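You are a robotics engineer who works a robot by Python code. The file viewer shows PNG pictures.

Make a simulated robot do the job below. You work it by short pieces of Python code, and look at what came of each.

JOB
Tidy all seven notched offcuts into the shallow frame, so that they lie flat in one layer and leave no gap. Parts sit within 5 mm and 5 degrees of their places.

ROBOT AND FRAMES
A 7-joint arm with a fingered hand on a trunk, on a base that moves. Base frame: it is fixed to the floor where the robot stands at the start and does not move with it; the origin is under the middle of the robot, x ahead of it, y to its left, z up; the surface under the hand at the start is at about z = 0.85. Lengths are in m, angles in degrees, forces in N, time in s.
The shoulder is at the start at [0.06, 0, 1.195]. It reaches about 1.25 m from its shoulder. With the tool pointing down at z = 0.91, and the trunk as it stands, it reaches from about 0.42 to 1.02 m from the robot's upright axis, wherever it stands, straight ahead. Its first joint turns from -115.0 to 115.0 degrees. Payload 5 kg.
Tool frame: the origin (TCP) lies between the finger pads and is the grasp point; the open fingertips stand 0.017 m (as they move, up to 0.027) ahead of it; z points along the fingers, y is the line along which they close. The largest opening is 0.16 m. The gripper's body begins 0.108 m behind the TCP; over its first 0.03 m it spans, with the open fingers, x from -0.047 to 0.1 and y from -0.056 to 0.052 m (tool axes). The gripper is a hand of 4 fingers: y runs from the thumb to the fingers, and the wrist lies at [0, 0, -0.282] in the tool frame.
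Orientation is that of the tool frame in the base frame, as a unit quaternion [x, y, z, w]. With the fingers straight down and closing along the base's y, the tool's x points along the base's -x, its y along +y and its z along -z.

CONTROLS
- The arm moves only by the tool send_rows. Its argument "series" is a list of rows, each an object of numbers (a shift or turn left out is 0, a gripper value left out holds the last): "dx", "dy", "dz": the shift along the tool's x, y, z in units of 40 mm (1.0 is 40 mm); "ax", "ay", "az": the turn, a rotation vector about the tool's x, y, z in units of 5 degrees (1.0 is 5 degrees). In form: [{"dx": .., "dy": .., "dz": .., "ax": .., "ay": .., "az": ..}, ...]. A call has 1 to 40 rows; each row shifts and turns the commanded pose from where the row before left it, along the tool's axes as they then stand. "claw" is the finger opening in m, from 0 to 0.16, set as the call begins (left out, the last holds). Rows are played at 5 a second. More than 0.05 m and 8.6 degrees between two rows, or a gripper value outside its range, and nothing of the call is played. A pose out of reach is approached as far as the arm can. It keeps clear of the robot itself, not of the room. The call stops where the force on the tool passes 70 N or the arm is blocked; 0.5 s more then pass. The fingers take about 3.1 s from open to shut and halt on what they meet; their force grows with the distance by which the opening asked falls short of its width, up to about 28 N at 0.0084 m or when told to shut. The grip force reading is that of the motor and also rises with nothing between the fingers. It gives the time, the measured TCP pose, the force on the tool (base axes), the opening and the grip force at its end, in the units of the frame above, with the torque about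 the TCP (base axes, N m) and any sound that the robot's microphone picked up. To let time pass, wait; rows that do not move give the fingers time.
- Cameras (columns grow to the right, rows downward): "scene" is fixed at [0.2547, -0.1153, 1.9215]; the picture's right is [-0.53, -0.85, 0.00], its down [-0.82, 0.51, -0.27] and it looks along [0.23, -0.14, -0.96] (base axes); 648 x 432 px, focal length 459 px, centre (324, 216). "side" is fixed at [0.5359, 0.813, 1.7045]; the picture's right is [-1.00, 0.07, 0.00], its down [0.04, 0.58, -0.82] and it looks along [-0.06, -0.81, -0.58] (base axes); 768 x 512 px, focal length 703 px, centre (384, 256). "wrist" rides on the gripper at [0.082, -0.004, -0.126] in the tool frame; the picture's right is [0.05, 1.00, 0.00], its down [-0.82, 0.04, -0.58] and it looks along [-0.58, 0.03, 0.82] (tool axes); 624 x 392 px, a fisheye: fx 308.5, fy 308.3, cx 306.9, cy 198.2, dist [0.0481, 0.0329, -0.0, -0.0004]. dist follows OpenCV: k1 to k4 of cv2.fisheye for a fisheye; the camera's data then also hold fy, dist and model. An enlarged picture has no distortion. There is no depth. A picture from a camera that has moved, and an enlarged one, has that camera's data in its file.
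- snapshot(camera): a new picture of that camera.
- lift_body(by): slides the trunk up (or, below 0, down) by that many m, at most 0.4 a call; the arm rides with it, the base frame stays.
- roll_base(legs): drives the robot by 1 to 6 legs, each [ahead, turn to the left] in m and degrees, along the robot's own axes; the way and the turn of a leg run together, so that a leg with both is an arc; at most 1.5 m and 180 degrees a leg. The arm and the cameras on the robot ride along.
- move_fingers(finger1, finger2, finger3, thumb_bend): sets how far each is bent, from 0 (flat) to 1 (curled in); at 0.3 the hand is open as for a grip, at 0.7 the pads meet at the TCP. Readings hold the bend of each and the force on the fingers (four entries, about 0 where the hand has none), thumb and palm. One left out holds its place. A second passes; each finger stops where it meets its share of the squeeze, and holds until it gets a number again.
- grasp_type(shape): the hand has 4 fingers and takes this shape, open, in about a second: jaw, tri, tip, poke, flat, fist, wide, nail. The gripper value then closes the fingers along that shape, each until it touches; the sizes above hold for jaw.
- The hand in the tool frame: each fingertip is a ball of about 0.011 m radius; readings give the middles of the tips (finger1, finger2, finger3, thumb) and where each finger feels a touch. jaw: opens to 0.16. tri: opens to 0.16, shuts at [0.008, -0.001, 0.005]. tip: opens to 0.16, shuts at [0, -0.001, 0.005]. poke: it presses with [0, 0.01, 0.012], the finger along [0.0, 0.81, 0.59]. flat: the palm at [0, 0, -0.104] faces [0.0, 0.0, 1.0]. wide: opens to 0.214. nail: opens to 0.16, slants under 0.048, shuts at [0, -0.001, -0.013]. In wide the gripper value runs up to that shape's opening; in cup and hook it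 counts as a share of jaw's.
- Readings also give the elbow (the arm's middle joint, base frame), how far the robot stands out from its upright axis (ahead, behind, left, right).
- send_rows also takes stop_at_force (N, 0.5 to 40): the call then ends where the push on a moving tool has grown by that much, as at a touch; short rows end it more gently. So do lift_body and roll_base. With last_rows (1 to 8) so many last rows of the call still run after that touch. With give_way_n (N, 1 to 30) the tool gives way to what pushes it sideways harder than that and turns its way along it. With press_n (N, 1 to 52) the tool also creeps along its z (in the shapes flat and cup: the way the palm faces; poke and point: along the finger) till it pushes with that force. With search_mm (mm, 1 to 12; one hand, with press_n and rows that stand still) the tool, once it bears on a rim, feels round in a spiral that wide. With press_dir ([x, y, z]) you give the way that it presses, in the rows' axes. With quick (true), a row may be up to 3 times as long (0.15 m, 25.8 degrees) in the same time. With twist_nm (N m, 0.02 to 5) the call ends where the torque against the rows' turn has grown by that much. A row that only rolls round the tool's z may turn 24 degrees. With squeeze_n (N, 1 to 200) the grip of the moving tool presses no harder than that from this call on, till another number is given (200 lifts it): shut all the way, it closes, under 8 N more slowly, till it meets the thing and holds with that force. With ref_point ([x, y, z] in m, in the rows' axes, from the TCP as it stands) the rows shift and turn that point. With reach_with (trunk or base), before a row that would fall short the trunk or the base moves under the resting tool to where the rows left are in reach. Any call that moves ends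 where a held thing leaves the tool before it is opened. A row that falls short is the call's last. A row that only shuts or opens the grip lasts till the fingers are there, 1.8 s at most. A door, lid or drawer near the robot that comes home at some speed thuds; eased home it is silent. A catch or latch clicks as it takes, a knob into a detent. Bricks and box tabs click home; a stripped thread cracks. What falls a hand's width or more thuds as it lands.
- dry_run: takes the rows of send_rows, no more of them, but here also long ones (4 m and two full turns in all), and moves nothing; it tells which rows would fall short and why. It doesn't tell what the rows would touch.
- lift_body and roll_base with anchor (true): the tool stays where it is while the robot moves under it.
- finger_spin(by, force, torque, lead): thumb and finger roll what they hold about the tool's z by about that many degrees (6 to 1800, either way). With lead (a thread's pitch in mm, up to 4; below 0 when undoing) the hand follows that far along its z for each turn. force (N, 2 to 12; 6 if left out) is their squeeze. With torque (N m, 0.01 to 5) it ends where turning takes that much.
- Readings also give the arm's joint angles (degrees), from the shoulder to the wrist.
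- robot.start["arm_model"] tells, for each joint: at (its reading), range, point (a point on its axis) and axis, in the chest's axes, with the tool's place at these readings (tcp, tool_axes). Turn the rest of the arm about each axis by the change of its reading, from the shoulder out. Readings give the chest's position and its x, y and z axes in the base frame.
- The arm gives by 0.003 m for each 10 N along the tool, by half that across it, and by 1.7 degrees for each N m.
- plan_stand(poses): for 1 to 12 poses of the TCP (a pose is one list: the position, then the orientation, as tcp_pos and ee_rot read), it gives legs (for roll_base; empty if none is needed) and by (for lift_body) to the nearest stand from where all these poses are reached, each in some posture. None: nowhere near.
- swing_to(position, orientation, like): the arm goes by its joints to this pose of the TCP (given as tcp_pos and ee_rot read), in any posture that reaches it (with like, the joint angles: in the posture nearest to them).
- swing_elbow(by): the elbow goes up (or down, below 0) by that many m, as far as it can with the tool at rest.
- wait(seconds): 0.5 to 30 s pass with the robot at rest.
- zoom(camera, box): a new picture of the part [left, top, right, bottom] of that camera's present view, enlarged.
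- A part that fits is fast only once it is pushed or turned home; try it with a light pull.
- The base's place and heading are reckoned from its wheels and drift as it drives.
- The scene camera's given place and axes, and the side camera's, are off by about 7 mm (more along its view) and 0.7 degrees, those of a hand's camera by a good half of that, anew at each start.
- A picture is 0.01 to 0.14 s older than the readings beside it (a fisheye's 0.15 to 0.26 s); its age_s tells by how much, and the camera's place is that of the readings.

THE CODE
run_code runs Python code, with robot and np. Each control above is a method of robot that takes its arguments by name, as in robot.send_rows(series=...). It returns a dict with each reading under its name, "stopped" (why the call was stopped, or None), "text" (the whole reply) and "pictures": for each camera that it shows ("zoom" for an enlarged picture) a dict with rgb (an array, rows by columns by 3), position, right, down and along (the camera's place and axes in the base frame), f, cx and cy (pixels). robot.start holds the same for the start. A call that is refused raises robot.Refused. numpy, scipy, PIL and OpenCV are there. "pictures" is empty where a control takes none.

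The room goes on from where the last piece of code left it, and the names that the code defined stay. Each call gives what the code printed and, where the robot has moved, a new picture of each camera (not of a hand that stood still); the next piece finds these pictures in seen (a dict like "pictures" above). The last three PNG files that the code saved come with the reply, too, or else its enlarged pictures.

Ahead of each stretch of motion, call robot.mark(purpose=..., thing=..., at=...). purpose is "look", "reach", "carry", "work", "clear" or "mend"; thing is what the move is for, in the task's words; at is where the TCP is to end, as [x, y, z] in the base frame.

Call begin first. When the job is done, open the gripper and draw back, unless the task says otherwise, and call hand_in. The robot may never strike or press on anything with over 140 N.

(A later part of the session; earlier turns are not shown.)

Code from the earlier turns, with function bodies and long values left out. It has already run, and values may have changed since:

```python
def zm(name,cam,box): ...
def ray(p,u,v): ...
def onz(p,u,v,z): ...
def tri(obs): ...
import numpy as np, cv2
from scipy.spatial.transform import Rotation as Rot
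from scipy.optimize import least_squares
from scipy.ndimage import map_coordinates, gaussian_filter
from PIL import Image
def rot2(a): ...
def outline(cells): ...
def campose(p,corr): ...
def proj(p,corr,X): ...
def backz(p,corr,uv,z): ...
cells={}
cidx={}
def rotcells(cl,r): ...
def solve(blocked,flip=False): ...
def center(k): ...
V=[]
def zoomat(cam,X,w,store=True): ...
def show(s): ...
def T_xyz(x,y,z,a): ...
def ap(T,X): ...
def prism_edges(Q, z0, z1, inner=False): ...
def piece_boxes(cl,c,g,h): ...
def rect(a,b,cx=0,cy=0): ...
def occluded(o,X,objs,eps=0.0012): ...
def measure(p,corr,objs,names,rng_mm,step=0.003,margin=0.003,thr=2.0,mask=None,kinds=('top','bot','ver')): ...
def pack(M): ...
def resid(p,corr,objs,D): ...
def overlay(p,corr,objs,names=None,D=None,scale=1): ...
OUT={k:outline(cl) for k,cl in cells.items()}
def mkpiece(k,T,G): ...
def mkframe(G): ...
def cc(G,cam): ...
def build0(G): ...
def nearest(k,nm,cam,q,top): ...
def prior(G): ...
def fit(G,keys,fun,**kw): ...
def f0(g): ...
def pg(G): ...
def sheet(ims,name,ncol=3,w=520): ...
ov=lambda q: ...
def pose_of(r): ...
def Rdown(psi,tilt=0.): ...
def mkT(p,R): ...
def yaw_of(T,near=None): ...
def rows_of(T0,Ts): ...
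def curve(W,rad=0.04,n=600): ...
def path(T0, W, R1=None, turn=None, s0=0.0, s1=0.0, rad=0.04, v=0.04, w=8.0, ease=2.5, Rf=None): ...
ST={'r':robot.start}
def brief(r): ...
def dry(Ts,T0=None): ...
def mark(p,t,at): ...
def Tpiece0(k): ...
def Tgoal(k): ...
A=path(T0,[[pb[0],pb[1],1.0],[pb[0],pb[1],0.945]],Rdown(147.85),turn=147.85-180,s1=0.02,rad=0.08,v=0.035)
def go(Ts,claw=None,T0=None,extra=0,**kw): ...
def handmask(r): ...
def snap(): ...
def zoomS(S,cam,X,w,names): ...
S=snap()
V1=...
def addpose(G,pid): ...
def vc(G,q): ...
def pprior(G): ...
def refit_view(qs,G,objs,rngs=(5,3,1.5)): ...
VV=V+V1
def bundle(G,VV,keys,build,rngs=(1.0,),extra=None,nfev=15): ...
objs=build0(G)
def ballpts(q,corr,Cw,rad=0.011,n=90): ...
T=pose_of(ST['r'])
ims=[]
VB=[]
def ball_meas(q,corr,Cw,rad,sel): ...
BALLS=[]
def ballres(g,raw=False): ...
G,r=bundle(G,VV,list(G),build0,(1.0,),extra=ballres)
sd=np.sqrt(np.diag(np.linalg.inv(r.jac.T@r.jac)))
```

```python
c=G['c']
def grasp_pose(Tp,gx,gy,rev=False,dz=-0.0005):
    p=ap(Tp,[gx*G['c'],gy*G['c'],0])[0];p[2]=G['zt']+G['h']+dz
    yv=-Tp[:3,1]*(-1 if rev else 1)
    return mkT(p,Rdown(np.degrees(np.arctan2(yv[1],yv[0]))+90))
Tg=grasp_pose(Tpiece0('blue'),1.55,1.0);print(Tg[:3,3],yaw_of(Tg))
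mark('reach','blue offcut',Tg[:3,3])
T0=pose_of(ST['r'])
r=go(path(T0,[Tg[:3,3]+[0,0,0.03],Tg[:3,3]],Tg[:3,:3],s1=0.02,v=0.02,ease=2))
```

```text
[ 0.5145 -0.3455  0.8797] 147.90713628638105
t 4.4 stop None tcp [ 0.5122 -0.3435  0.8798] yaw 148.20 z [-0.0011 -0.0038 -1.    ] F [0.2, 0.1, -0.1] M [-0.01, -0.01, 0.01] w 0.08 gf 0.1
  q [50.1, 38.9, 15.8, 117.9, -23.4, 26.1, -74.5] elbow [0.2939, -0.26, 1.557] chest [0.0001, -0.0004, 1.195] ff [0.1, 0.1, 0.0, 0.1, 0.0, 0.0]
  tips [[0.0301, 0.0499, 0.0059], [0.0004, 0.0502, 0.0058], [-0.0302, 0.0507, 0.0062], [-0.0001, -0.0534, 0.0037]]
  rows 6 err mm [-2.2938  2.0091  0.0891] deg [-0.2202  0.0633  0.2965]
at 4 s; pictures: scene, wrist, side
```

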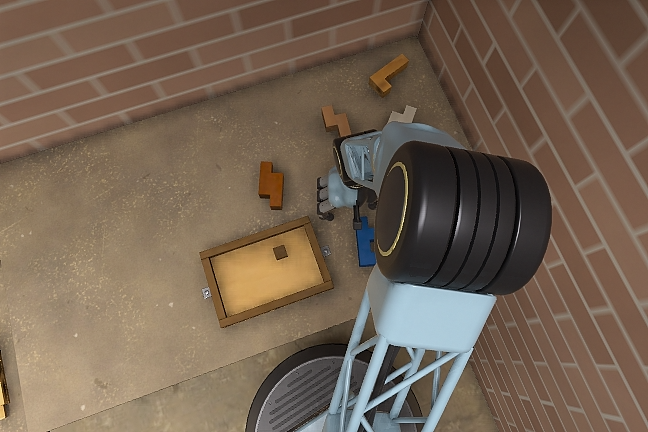

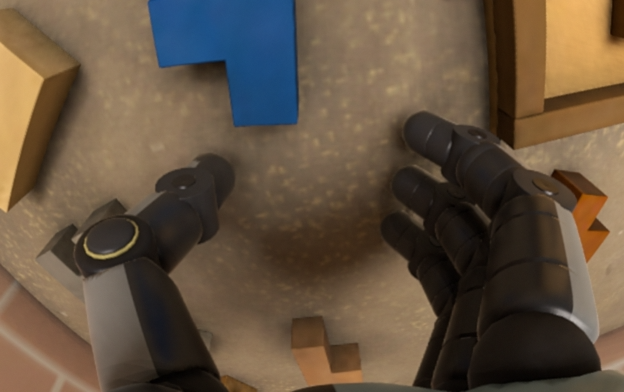

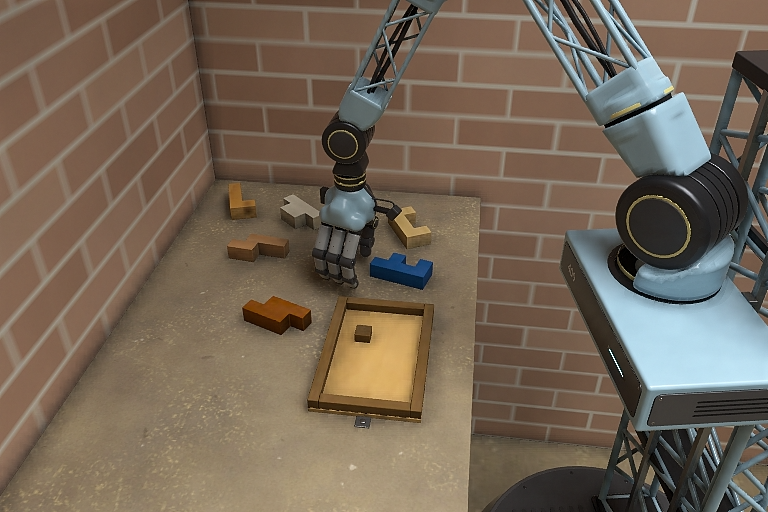

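```python
print(r['text'])
S=snap();addpose(G,S['id'])
objs=build0(G)
print(backz(S['side'],cc(G,'side'),[[370,262],[420,270],[432,260]],G['zt']+G['h']))
sheet([overlay(S[cam],cc(G,cam),objs,scale=2) for cam in ('side','wrist')],'a.png',1,1300)
q=zoomS(S,'side',[0.43,-0.34,0.865],128,['blue']);Image.fromarray(q['rgb']).save('b.png');qb=q
```

```text
time: 4.4
tcp_pos: [0.5122, -0.3435, 0.8798]
ee_rot: [0.274, 0.962, -0.002, 0.0]
ft_force: [0.2, 0.1, -0.1]
ft_torque: [-0.01, -0.01, 0.01]
grip_width: 0.08
grip_force: 0.1
shape: jaw
bend: [0.5, 0.5, 0.5, 0.5]
finger forces: [0.1, 0.1, 0.0, 0.1, 0.0, 0.0]
fingertips: [[0.0301, 0.0499, 0.0059], [0.0004, 0.0502, 0.0058], [-0.0302, 0.0507, 0.0062], [-0.0001, -0.0534, 0.0037]]
joint angles: [50.1, 38.9, 15.8, 117.9, -23.4, 26.1, -74.5]
elbow: [0.2939, -0.26, 1.557]
joints allow a turn about the tool's z of: [320.0, -130.0]
trunk travel left (down, up): [-0.55, 0.44]
robot x, y, heading: [-0.0017, 0.0017, -0.0]
stands out: [0.596, 0.31, 0.35, 0.431]
chest position: [0.0001, -0.0004, 1.195]
chest axes: [[1.0, 0.0, 0.0], [0.0, 1.0, 0.0001], [0.0, -0.0001, 1.0]]
[[ 0.478  -0.3436  0.8802]
 [ 0.381  -0.3097  0.8802]
 [ 0.3529 -0.342   0.8802]]
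at 4 s; pictures: a.png, b.png
```

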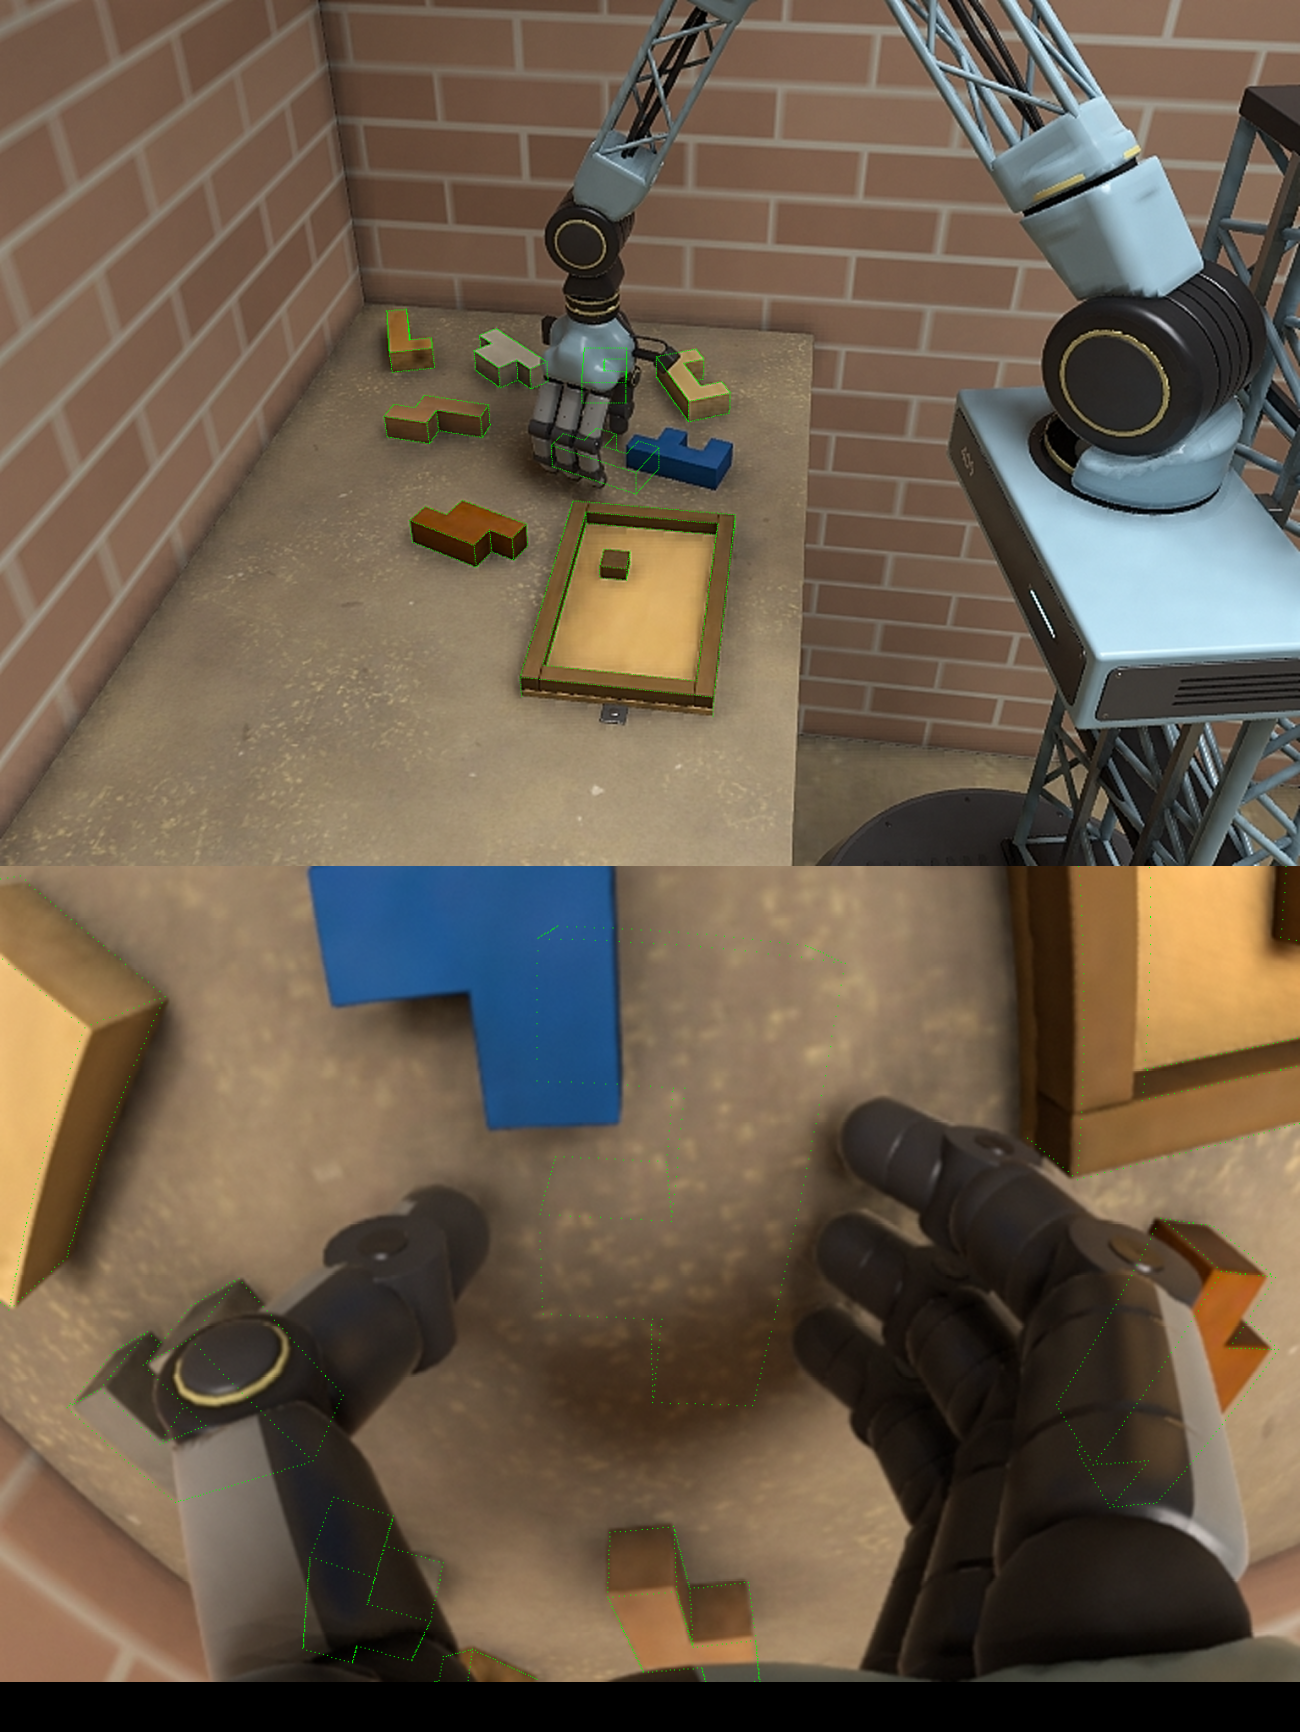

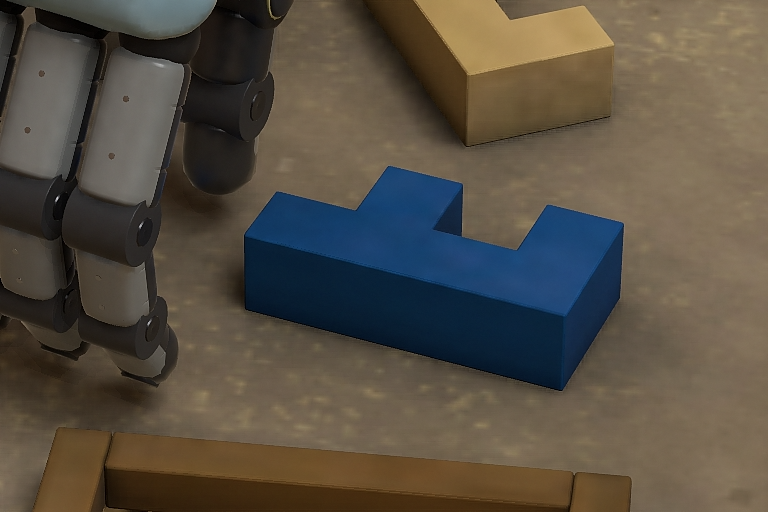

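```python
def procr(k,idx,X):
    P,N=OUT[k];Q=(P*G['c']+N*G['g'])[idx];A=Q-Q.mean(0);B=X[:,:2]-X[:,:2].mean(0)
    a=np.arctan2((A[:,0]*B[:,1]-A[:,1]*B[:,0]).sum(),(A*B).sum());t=X[:,:2].mean(0)-rot2(a)@Q.mean(0)
    print('procr rms',np.sqrt(((A@rot2(a).T-B)**2).sum(1).mean())*1000);return t,a
X=backz(qb,cc(G,'side'),[(244,235),(277,191),(357,210),(388,166),(463,183),(433,231),(517,250),(548,205),(624,223),(565,317)],G['zt']+G['h'])
t,a=procr('blue',cidx['blue'],X);print(t,np.degrees(a))
cells['blue2']=cells['blue'];OUT['blue2']=OUT['blue'];G['blue2_x'],G['blue2_y'],G['blue2_a']=t[0],t[1],a
NAMES=['orange','peach','white','blue','red','tan','grey']
def build1(G):
    ob=build0(G)
    for k in ('blue','blue2'): ob[k]['boxes']=[b for b in ob[k]['boxes']]
    return ob
qb['objs']=['blue2']
V2=[zoomS(S,'wrist',ap(Tpiece0('blue2'),[0.02,0.02,0.03])[0],200,['blue2']),zoomS(S,'wrist',[0.43,-0.45,0.87],180,['tan']),zoomS(S,'wrist',center('peach'),110,['peach']),zoomS(S,'wrist',[0.5,-0.2,0.87],190,['frame','block'])]
V2s=[qb,zoomS(S,'scene',center('blue2'),108,['blue2'])]
def bundle(G,VV,keys,build,rngs=(1.0,),extra=None,nfev=15):
    for rng in rngs:
        objs=build(G)
        for q in VV:
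            if q.get('frozen'): continue
            oo={k:v for k,v in objs.items() if k not in q.get('absent',())}
            q['D']=pack(measure(q,vc(G,q),oo,q['objs'],rng,mask=q['mask']))
        def f1(g):
            ob=build(g)
            e=np.concatenate([resid(q,vc(g,q),ob,q['D']) for q in VV])
            e=np.sign(e)*np.sqrt(2*(np.sqrt(1+(e/0.25)**2)-1))*0.25/0.6
            return np.r_[e,prior(g),pprior(g),extra(g) if extra else []]
        G,r=fit(G,keys,f1,max_nfev=nfev)
        print(len(r.fun),np.median(np.abs(r.fun))*0.6)
    return G,r
for q in VV: q['frozen']=True
for q in V2+V2s: q['absent']=['blue']
G,r_=bundle(G,V2+V2s,['blue2_x','blue2_y','blue2_a']+['p2_%d'%i for i in range(6)],build0,(3,1.5))
VV=VV+V2+V2s
G,r_=bundle(G,VV,list(G),build0,(1.0,),extra=ballres);pg(G)
objs=build0(G);objs.pop('blue')
sheet([overlay(q,vc(G,q),objs,D=q['D']) for q in V2+V2s],'a.png',3,560)
```

```text
procr rms 0.47033187775271684
[ 0.48   -0.3366] 152.72401954245868
Traceback (most recent call last):
  File "code19", line 16, in <module>
    V2s=[qb,zoomS(S,'scene',center('blue2'),108,['blue2'])]
                            ~~~~~~^^^^^^^^^
  File "code6", line 36, in center
    return np.r_[pose0[k][:2]+rot2(pose0[k][2])@q,0.86]
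                 ~~~~~^^^
KeyError: 'blue2'
at 4 s; pictures: 061_zoom.png, 062_zoom.png, 063_zoom.png
```

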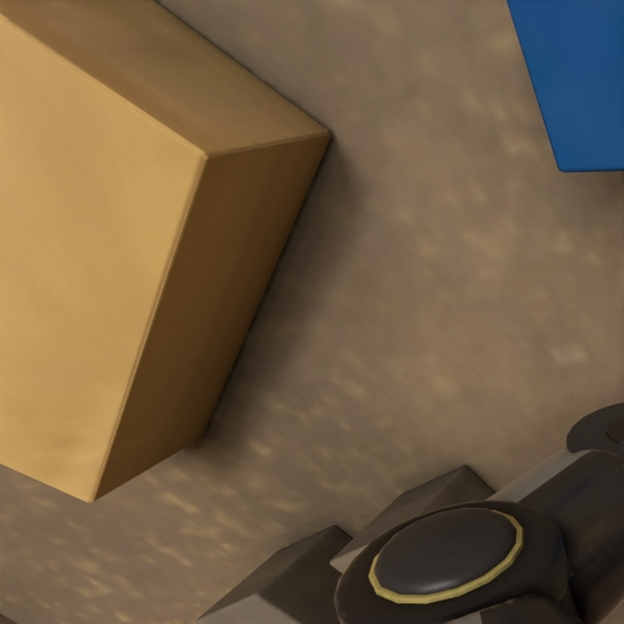

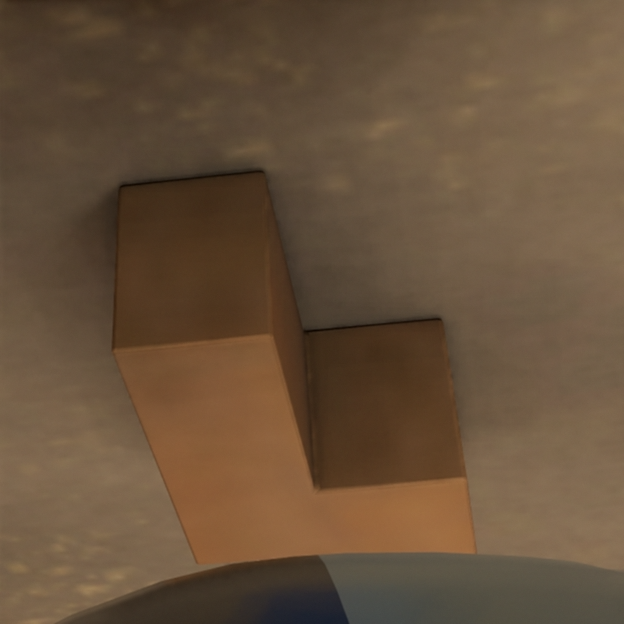

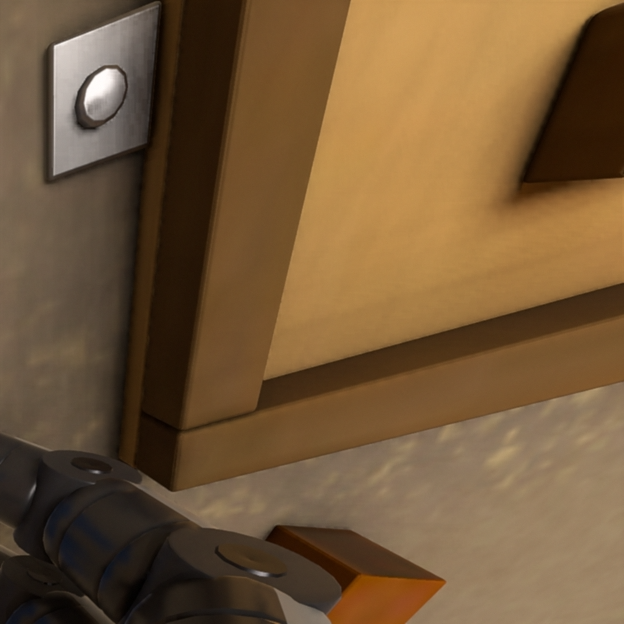

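```python
def center(k):
    P,N=OUT[k];q=(P.min(0)+P.max(0))/2*G['c']
    return ap(Tpiece0(k),np.r_[q,0.015])[0]
V2s=[qb]
def bundle(G,VV,keys,build,rngs=(1.0,),extra=None,nfev=15):
    for rng in rngs:
        objs=build(G)
        for q in VV:
            if q.get('frozen'): continue
            oo={k:v for k,v in objs.items() if k not in q.get('absent',())}
            q['D']=pack(measure(q,vc(G,q),oo,q['objs'],rng,mask=q['mask']))
        def f1(g):
            ob=build(g)
            e=np.concatenate([resid(q,vc(g,q),ob,q['D']) for q in VV])
            e=np.sign(e)*np.sqrt(2*(np.sqrt(1+(e/0.25)**2)-1))*0.25/0.6
            return np.r_[e,prior(g),pprior(g),extra(g) if extra else []]
        G,r=fit(G,keys,f1,max_nfev=nfev)
        print(len(r.fun),np.median(np.abs(r.fun))*0.6)
    return G,r
for q in VV: q['frozen']=True
for q in V2+V2s: q['absent']=['blue']
G,r_=bundle(G,V2+V2s,['blue2_x','blue2_y','blue2_a']+['p2_%d'%i for i in range(6)],build0,(3,1.5))
VV=VV+V2+V2s
G,r_=bundle(G,VV,list(G),build0,(1.0,),extra=ballres);pg(G)
objs=build0(G);objs.pop('blue')
sheet([overlay(q,vc(G,q),objs,D=q['D']) for q in V2+V2s],'a.png',3,560)
```

```text
591 0.15402295507963995
650 0.13184467815940093
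6779 0.11924068773001281
c=28.99, g=0.65, h=30.98, zt=848.01, fx=482.67, fy=-93.78, fa=1363.22, L=233.15, W=146.31, w=17.86, fl=9.86, fh=16.05, bs=27.99, bx=-43.74, by=-29.00, bh=16.05, orange_x=796.48, orange_y=-687.20, orange_a=1705.81, peach_x=643.72, peach_y=-438.10, peach_a=-327.92, white_x=570.86, white_y=-535.27, white_a=-924.46, blue_x=568.42, blue_y=-345.18, blue_a=2580.40, red_x=723.09, red_y=-215.55, red_a=2562.75, tan_x=427.79, tan_y=-538.67, tan_a=1854.73, grey_x=522.18, grey_y=-567.10, grey_a=1500.38, scene0=-1.48, scene1=-1.91, scene2=-2.07, scene3=14.90, scene4=-2.39, scene5=-1.31, side0=-4.98, side1=-0.53, side2=6.43, side3=6.42, side4=4.21, side5=-2.26, wrist0=-5.13, wrist1=0.60, wrist2=1.81, wrist3=3.99, wrist4=6.56, wrist5=-1.06, p0_0=-0.38, p0_1=0.18, p0_2=-0.17, p0_3=-1.01, p0_4=0.99, p0_5=0.12, p1_0=-0.13, p1_1=-0.60, p1_2=1.41, p1_3=2.98, p1_4=0.22, p1_5=0.49, p2_0=0.40, p2_1=0.16, p2_2=-1.42, p2_3=-0.53, p2_4=0.76, p2_5=0.12, blue2_x=480.52, blue2_y=-336.69, blue2_a=2666.14
at 4 s; pictures: a.png
```

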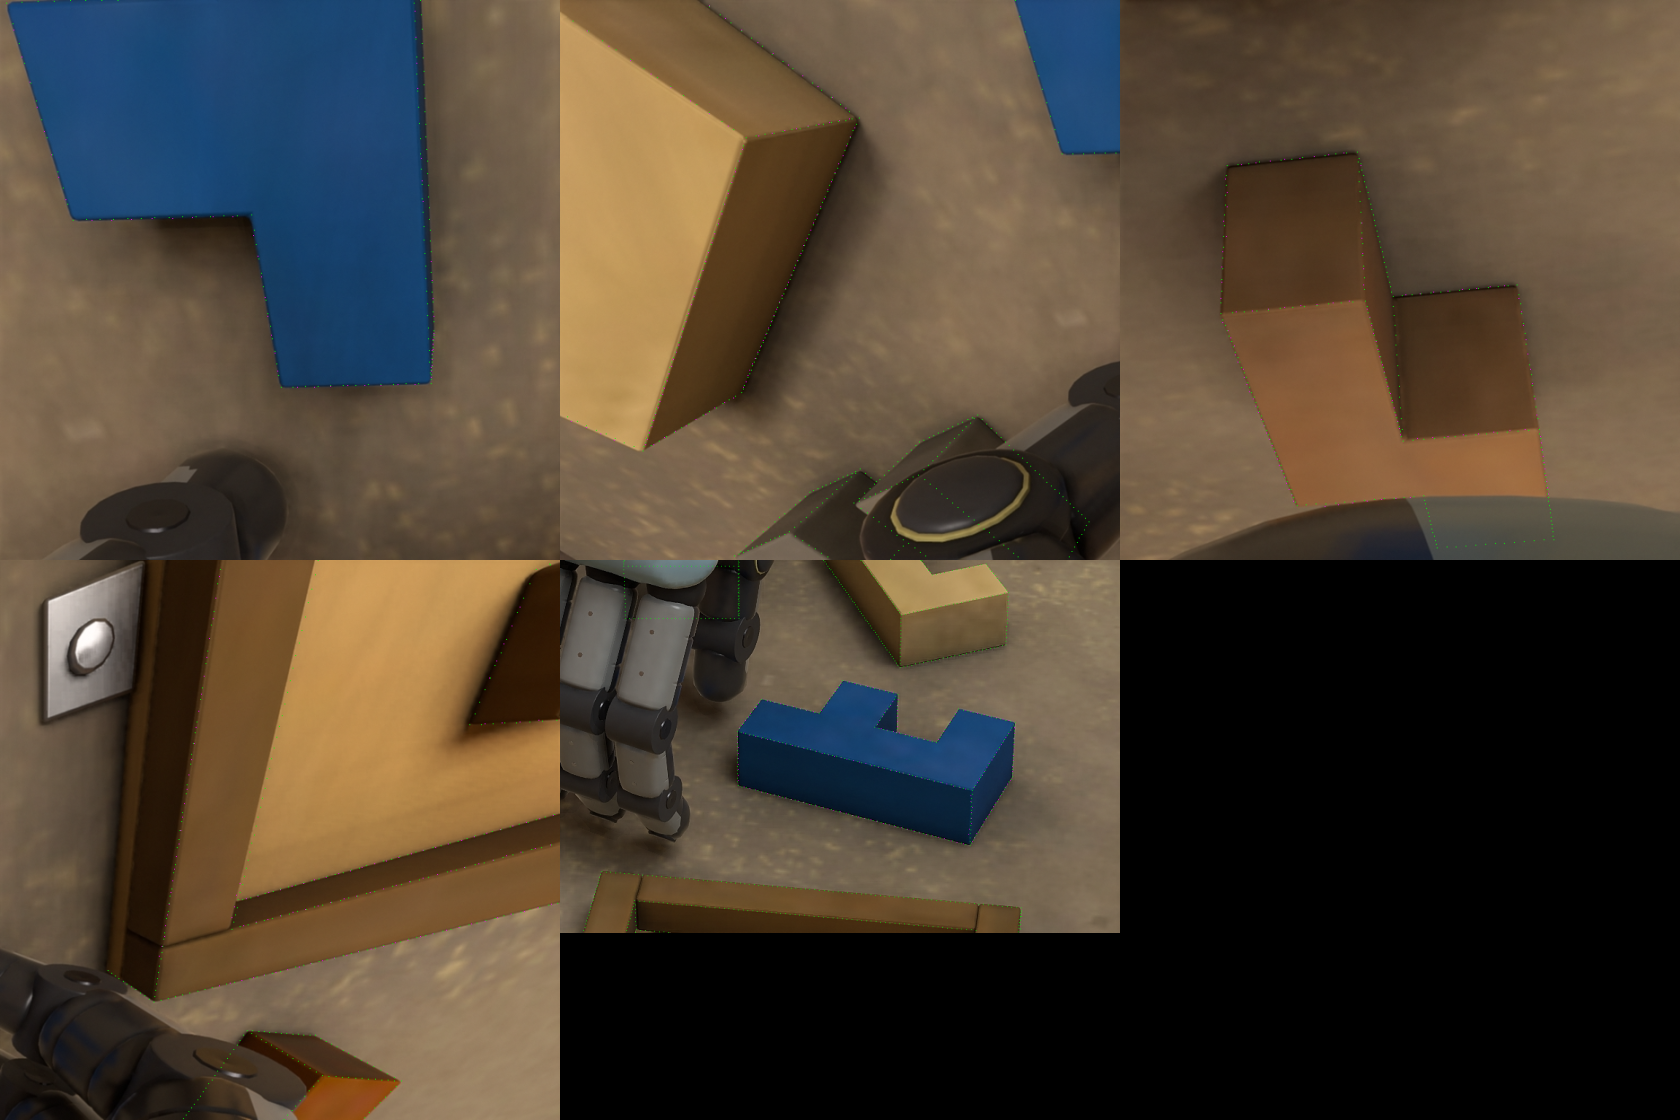

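```python
ST['cmd']=A[-1]@np.linalg.inv(T0)@Tg
LOG=[]
def go(Ts,claw=None,extra=0,**kw):
    rows=rows_of(ST['cmd'],Ts)+[{'dx':0.} for _ in range(extra)]
    if claw is not None: kw['claw']=float(claw)
    r=robot.send_rows(series=rows,**kw);ST['r']=r;brief(r)
    if Ts: ST['cmd']=Ts[-1]
    E=pose_of(r);Tc=ST['cmd'];print('  rows',len(rows),'meas-cmd mm',(E[:3,3]-Tc[:3,3])*1000,'deg',np.degrees(Rot.from_matrix(E[:3,:3]@Tc[:3,:3].T).as_rotvec()))
    LOG.append((Tc.copy(),r))
    if r['stopped']: print(r['text']);ST['cmd']=E
    return r
for i in (0,1,2):
    q=[x for x in VV if x['cam']=='wrist' and x['pid']==i][0];R=campose(q,np.zeros(6))[1]
    d=np.array([G['p%d_%d'%(i,j)] for j in range(6)]);print(i,R@d[:3]*1000,np.degrees(R@d[3:]))
Tg=grasp_pose(Tpiece0('blue2'),1.55,1.0,dz=-0.0005);print(Tg[:3,3],yaw_of(Tg))
mark('mend','blue offcut',Tg[:3,3])
T0=ST['cmd'];p0=T0[:3,3];p1=Tg[:3,3]
r=go(path(T0,[p0+[0,0,0.04],p1+[0,0,0.04],p1],Tg[:3,:3],s0=0.02,s1=0.025,rad=0.02,v=0.022,ease=2))
```

```text
0 [ 0.0707 -0.3809  0.2429] [ 0.0534 -0.0552  0.0273]
1 [ 0.2283 -0.271  -1.495 ] [ 0.1061  0.1365 -0.0149]
2 [-0.4068  0.6823  1.2472] [ 0.0199 -0.0453  0.0198]
[ 0.4273 -0.3419  0.8785] 152.75841495528812
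t 6.6 stop None tcp [ 0.4276 -0.3414  0.8763] yaw 152.82 z [-0.0025  0.0068 -1.    ] F [-0.5, 0.3, -0.8] M [-0.03, 0.01, 0.03] w 0.08 gf 0.0
  q [56.5, 35.4, 15.6, 127.4, -26.3, 20.5, -81.7] elbow [0.2484, -0.2615, 1.5787] chest [0.0001, -0.0004, 1.195] ff [0.1, 0.1, 0.0, 0.0, 0.1, 0.0]
  tips [[0.0301, 0.0499, 0.0059], [0.0004, 0.0502, 0.0058], [-0.0302, 0.0507, 0.0062], [-0.0001, -0.0534, 0.0037]]
  rows 9 meas-cmd mm [ 0.2903  0.4941 -2.1868] deg [0.3881 0.1418 0.0585]
at 7 s; pictures: scene, wrist, side
```

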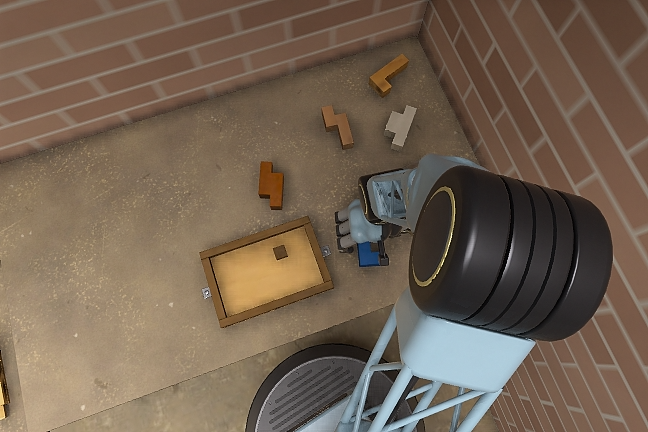

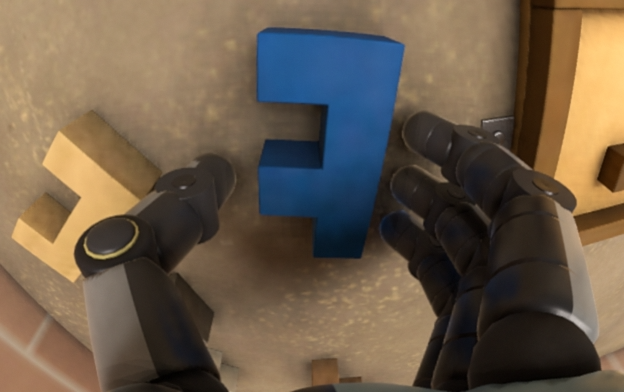

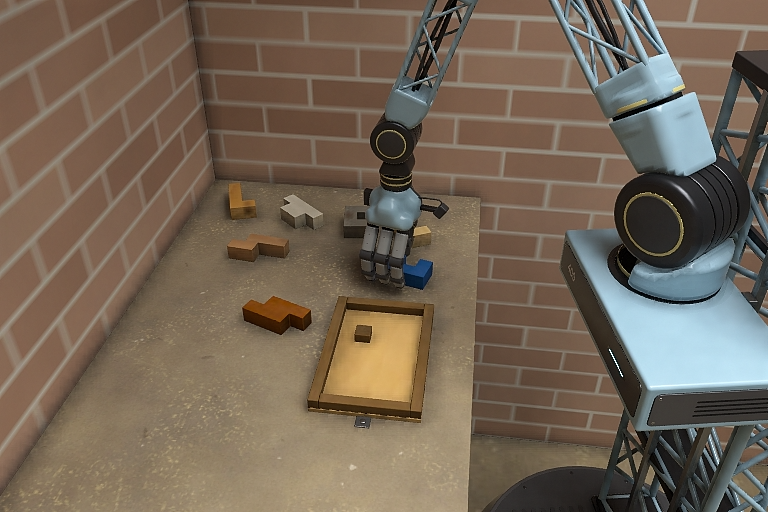

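```python
S=snap();addpose(G,S['id'])
V3=[zoomS(S,'wrist',center('blue2')+[0,0,0.015],260,['blue2']),zoomS(S,'wrist',center('tan'),170,['tan']),zoomS(S,'wrist',[0.44,-0.2,0.87],190,['frame','block'])]
for q in VV: q['frozen']=True
for q in V3: q['absent']=['blue']
def pk(pid): return ['p%d_%d'%(pid,i) for i in range(6)]
G,r_=bundle(G,V3,pk(S['id']),build0,(3,1.5,1.0))
def pworld(q):
    R=campose(q,np.zeros(6))[1];d=np.array([G[k] for k in pk(q['pid'])]);return R@d[:3],R@d[3:]
d,w=pworld(V3[0]);print('true-meas',d*1000,np.degrees(w))
objs=build0(G);objs.pop('blue')
sheet([overlay(q,vc(G,q),objs,D=q['D']) for q in V3],'a.png',3,560)
```

```text
433 0.1731438957877573
454 0.1675810439502541
454 0.160406249249404
true-meas [-0.9627 -0.12    1.0246] [ 0.2277  0.0614 -0.0164]
at 7 s; pictures: a.png
```

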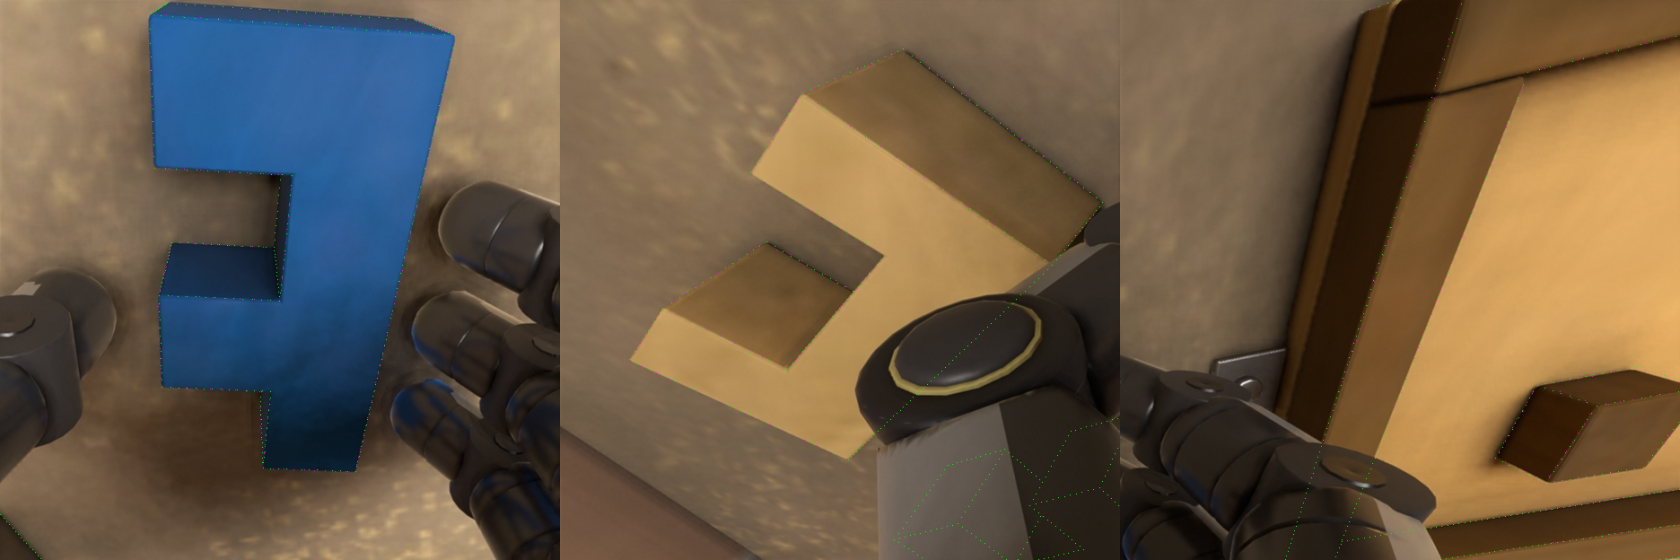

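```python
mark('reach','blue offcut',ST['cmd'][:3,3])
r=go([],claw=0.0,extra=1,squeeze_n=14);print(r['text'])
```

```text
t 8.4 stop None tcp [ 0.4277 -0.3415  0.8762] yaw 152.82 z [-0.0029  0.0048 -1.    ] F [1.0, -0.2, -0.4] M [-0.04, 0.02, -0.01] w 0.0527 gf 14.2
  q [56.4, 35.4, 15.6, 127.4, -26.3, 20.4, -81.6] elbow [0.2484, -0.2615, 1.5787] chest [0.0002, -0.0005, 1.195] ff [4.7, 4.3, 4.4, 0.1, 13.5, 0.0]
  tips [[0.0299, 0.036, 0.006], [0.0, 0.0355, 0.0064], [-0.0297, 0.0358, 0.0065], [0.0, -0.039, 0.0044]]
  rows 1 meas-cmd mm [ 0.3903  0.3941 -2.2868] deg [0.2767 0.1688 0.0585]
time: 8.4
tcp_pos: [0.4277, -0.3415, 0.8762]
ee_rot: [0.235, 0.972, 0.002, -0.002]
ft_force: [1.0, -0.2, -0.4]
mean force: [-0.09, 0.02, 0.06]
ft_torque: [-0.04, 0.02, -0.01]
grip_width: 0.0527
grip_force: 14.2
shape: jaw
bend: [0.57, 0.57, 0.57, 0.57]
finger forces: [4.7, 4.3, 4.4, 0.1, 13.5, 0.0]
fingertips: [[0.0299, 0.036, 0.006], [0.0, 0.0355, 0.0064], [-0.0297, 0.0358, 0.0065], [0.0, -0.039, 0.0044]]
touch: [[0.0305, 0.0279, 0.0054], [0.0009, 0.0281, 0.0053], [-0.0309, 0.0278, 0.006], [0.0005, -0.0291, 0.004]]
joint angles: [56.4, 35.4, 15.6, 127.4, -26.3, 20.4, -81.6]
elbow: [0.2484, -0.2615, 1.5787]
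joints allow a turn about the tool's z of: [340.0, -130.0]
trunk travel left (down, up): [-0.55, 0.44]
robot x, y, heading: [-0.0017, 0.0017, -0.0]
stands out: [0.502, 0.31, 0.35, 0.427]
chest position: [0.0002, -0.0005, 1.195]
chest axes: [[1.0, 0.0, -0.0001], [0.0, 1.0, 0.0001], [0.0001, -0.0001, 1.0]]
at 8 s; pictures: scene, wrist, side
```

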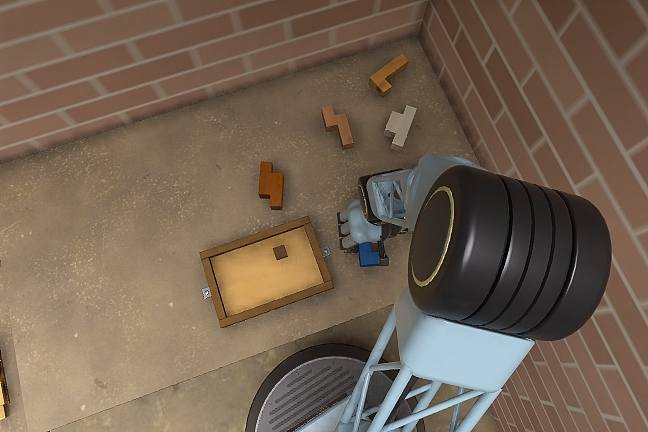

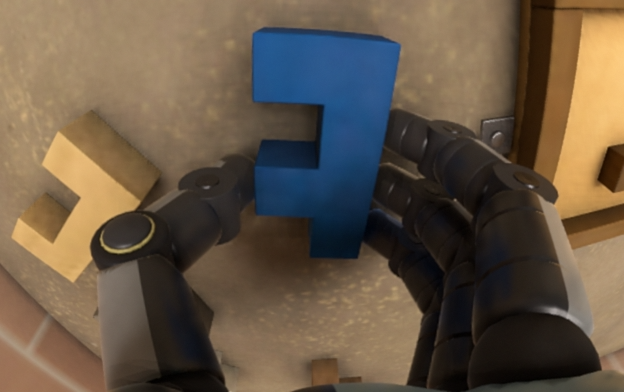

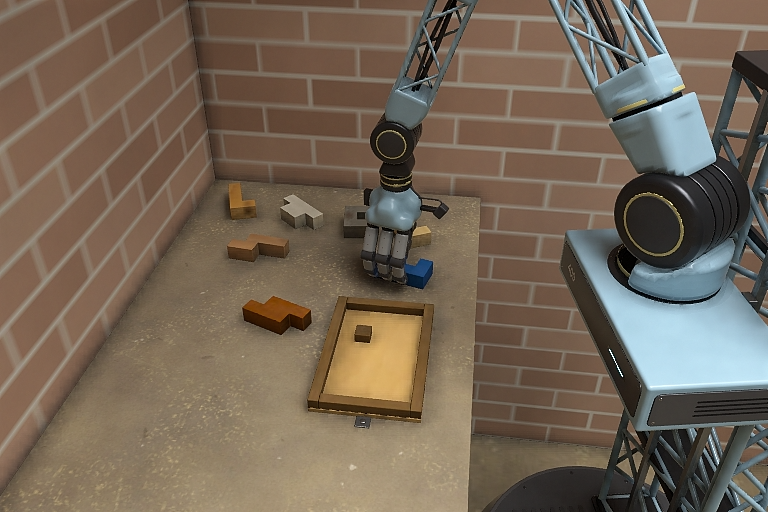

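```python
def dT(x):
    T=np.eye(4);T[:3,:3]=Rot.from_rotvec(x[3:6]).as_matrix();T[:3,3]=x[:3];return T
def pcen(k):
    P,N=OUT[k];return np.r_[(P.min(0)+P.max(0))/2*G['c'],G['h']/2]
def about(T,x,pt):
    # perturb T in world axes about world point pt
    D=dT(x);D[:3,3]+=pt-D[:3,:3]@pt;return D@T
def rob(e,s=0.25): return np.sign(e)*np.sqrt(2*(np.sqrt(1+(e/s)**2)-1))*s/0.6
def inhand(S,k,Tp,rngs=(4,2,1,1),w=270):
    Tt=pose_of(ST['r']);cen=ap(Tp,pcen(k))[0]
    q=zoomS(S,'wrist',cen+[0,0,0.012],w,[k]);corr=cc(G,'wrist')
    for rng in rngs:
        q['D']=pack(measure(q,corr,{k:mkpiece(k,Tp,G)},[k],rng,step=0.002,mask=q['mask']))
        r=least_squares(lambda x:np.r_[rob(resid(q,corr,{k:mkpiece(k,about(Tp,x*1e-3,cen),G)},q['D'])),x[:3]/5,x[3:]/30],np.zeros(6))
        Tp=about(Tp,r.x*1e-3,cen)
    H=np.linalg.inv(Tt)@Tp
    print('inhand n',len(r.fun),'med',np.median(np.abs(r.fun))*0.6,'centre in tool mm',ap(H,pcen(k))[0]*1000,'axes x',H[:3,0],'z',H[:3,2])
    return H,overlay(q,corr,{k:mkpiece(k,Tp,G)},D=q['D'])
S=snap()
H,im=inhand(S,'blue',Tpiece0('blue2'));Image.fromarray(im).save('a.png')
VV=VV+V3
Uf=np.array([np.cos(G['fa']),np.sin(G['fa']),0]);Vf=np.array([-Uf[1],Uf[0],0]);Zf=np.array([0,0,1.])
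Tt=Tgoal('blue')@np.linalg.inv(H);print(Tt,yaw_of(Tt,258))
Th=Tt.copy();Th[:3,3]+=Zf*(0.016+0.008)-Uf*0.001-Vf*0.001
T0=ST['cmd'];p0=T0[:3,3];p1=Th[:3,3]
A=path(T0,[[p0[0],p0[1],0.955],[p1[0],p1[1],0.955],p1],Th[:3,:3],turn=yaw_of(Th,258)-yaw_of(T0,150),s0=0.03,s1=0.03,rad=0.04,v=0.032,w=7,ease=3)
print(len(A));print(robot.dry_run(series=rows_of(T0,A))['text'])
```

```text
inhand n 210 med 0.062054403593560487 centre in tool mm [12.3526 -1.9707 13.2935] axes x [1.     0.0036 0.0082] z [ 0.0081  0.0098 -0.9999]
[[-0.2025 -0.9792 -0.0113  0.4528]
 [-0.9793  0.2025 -0.006  -0.0155]
 [ 0.0081  0.0098 -0.9999  0.8866]
 [ 0.      0.      0.      1.    ]] 258.3140485657667
21
every row is in reach
fingertips at the last pose, as now bent (base frame): [[0.411, -0.038, 0.905], [0.417, -0.009, 0.905], [0.423, 0.02, 0.904], [0.491, -0.024, 0.906]]
at 8 s; pictures: scene, wrist, side, a.png
```

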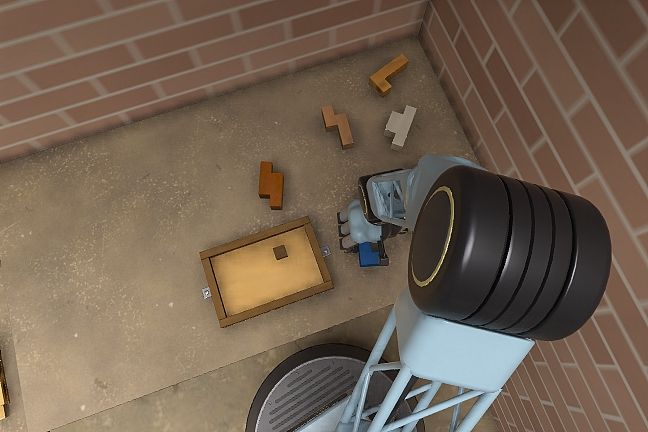

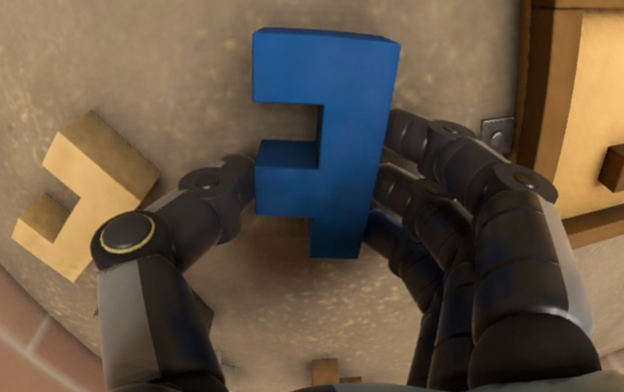

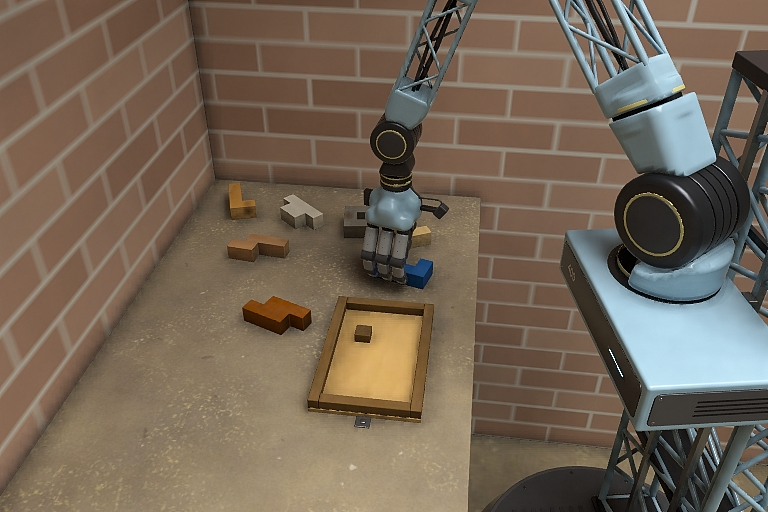

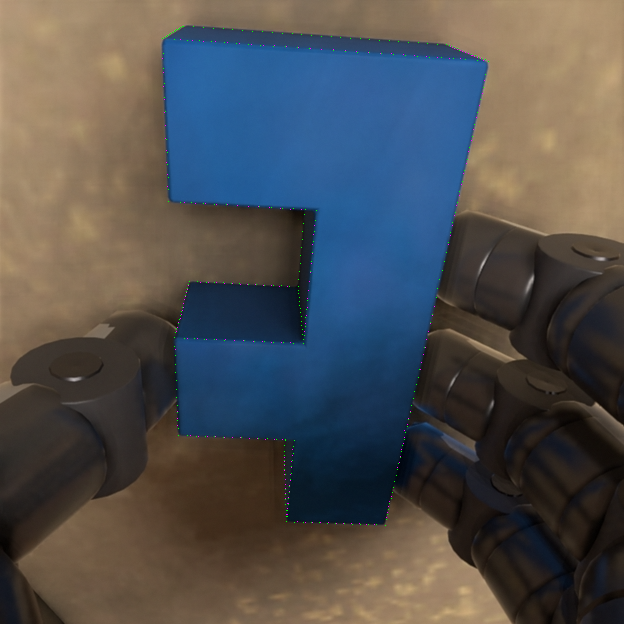

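```python
mark('carry','blue offcut',Tt[:3,3])
r=go(A)
```

```text
t 13.1 stop None tcp [ 0.4516 -0.017   0.91  ] yaw 258.14 z [-0.0159 -0.0026 -0.9999] F [-0.3, -0.2, -0.9] M [0.0, -0.01, 0.04] w 0.0527 gf 14.1
  q [38.3, 31.0, 40.2, 141.9, -54.9, 24.1, -117.8] elbow [0.2996, -0.1551, 1.6075] chest [-0.0, -0.0003, 1.1946] ff [4.7, 4.5, 4.6, 0.0, 13.9, 0.1]
  tips [[0.0299, 0.036, 0.006], [0.0, 0.0355, 0.0064], [-0.0297, 0.0358, 0.0065], [0.0, -0.039, 0.0044]]
  rows 21 meas-cmd mm [-1.9648 -0.295  -0.5699] deg [ 0.1901  0.2643 -0.175 ]
at 13 s; pictures: scene, wrist, side
```

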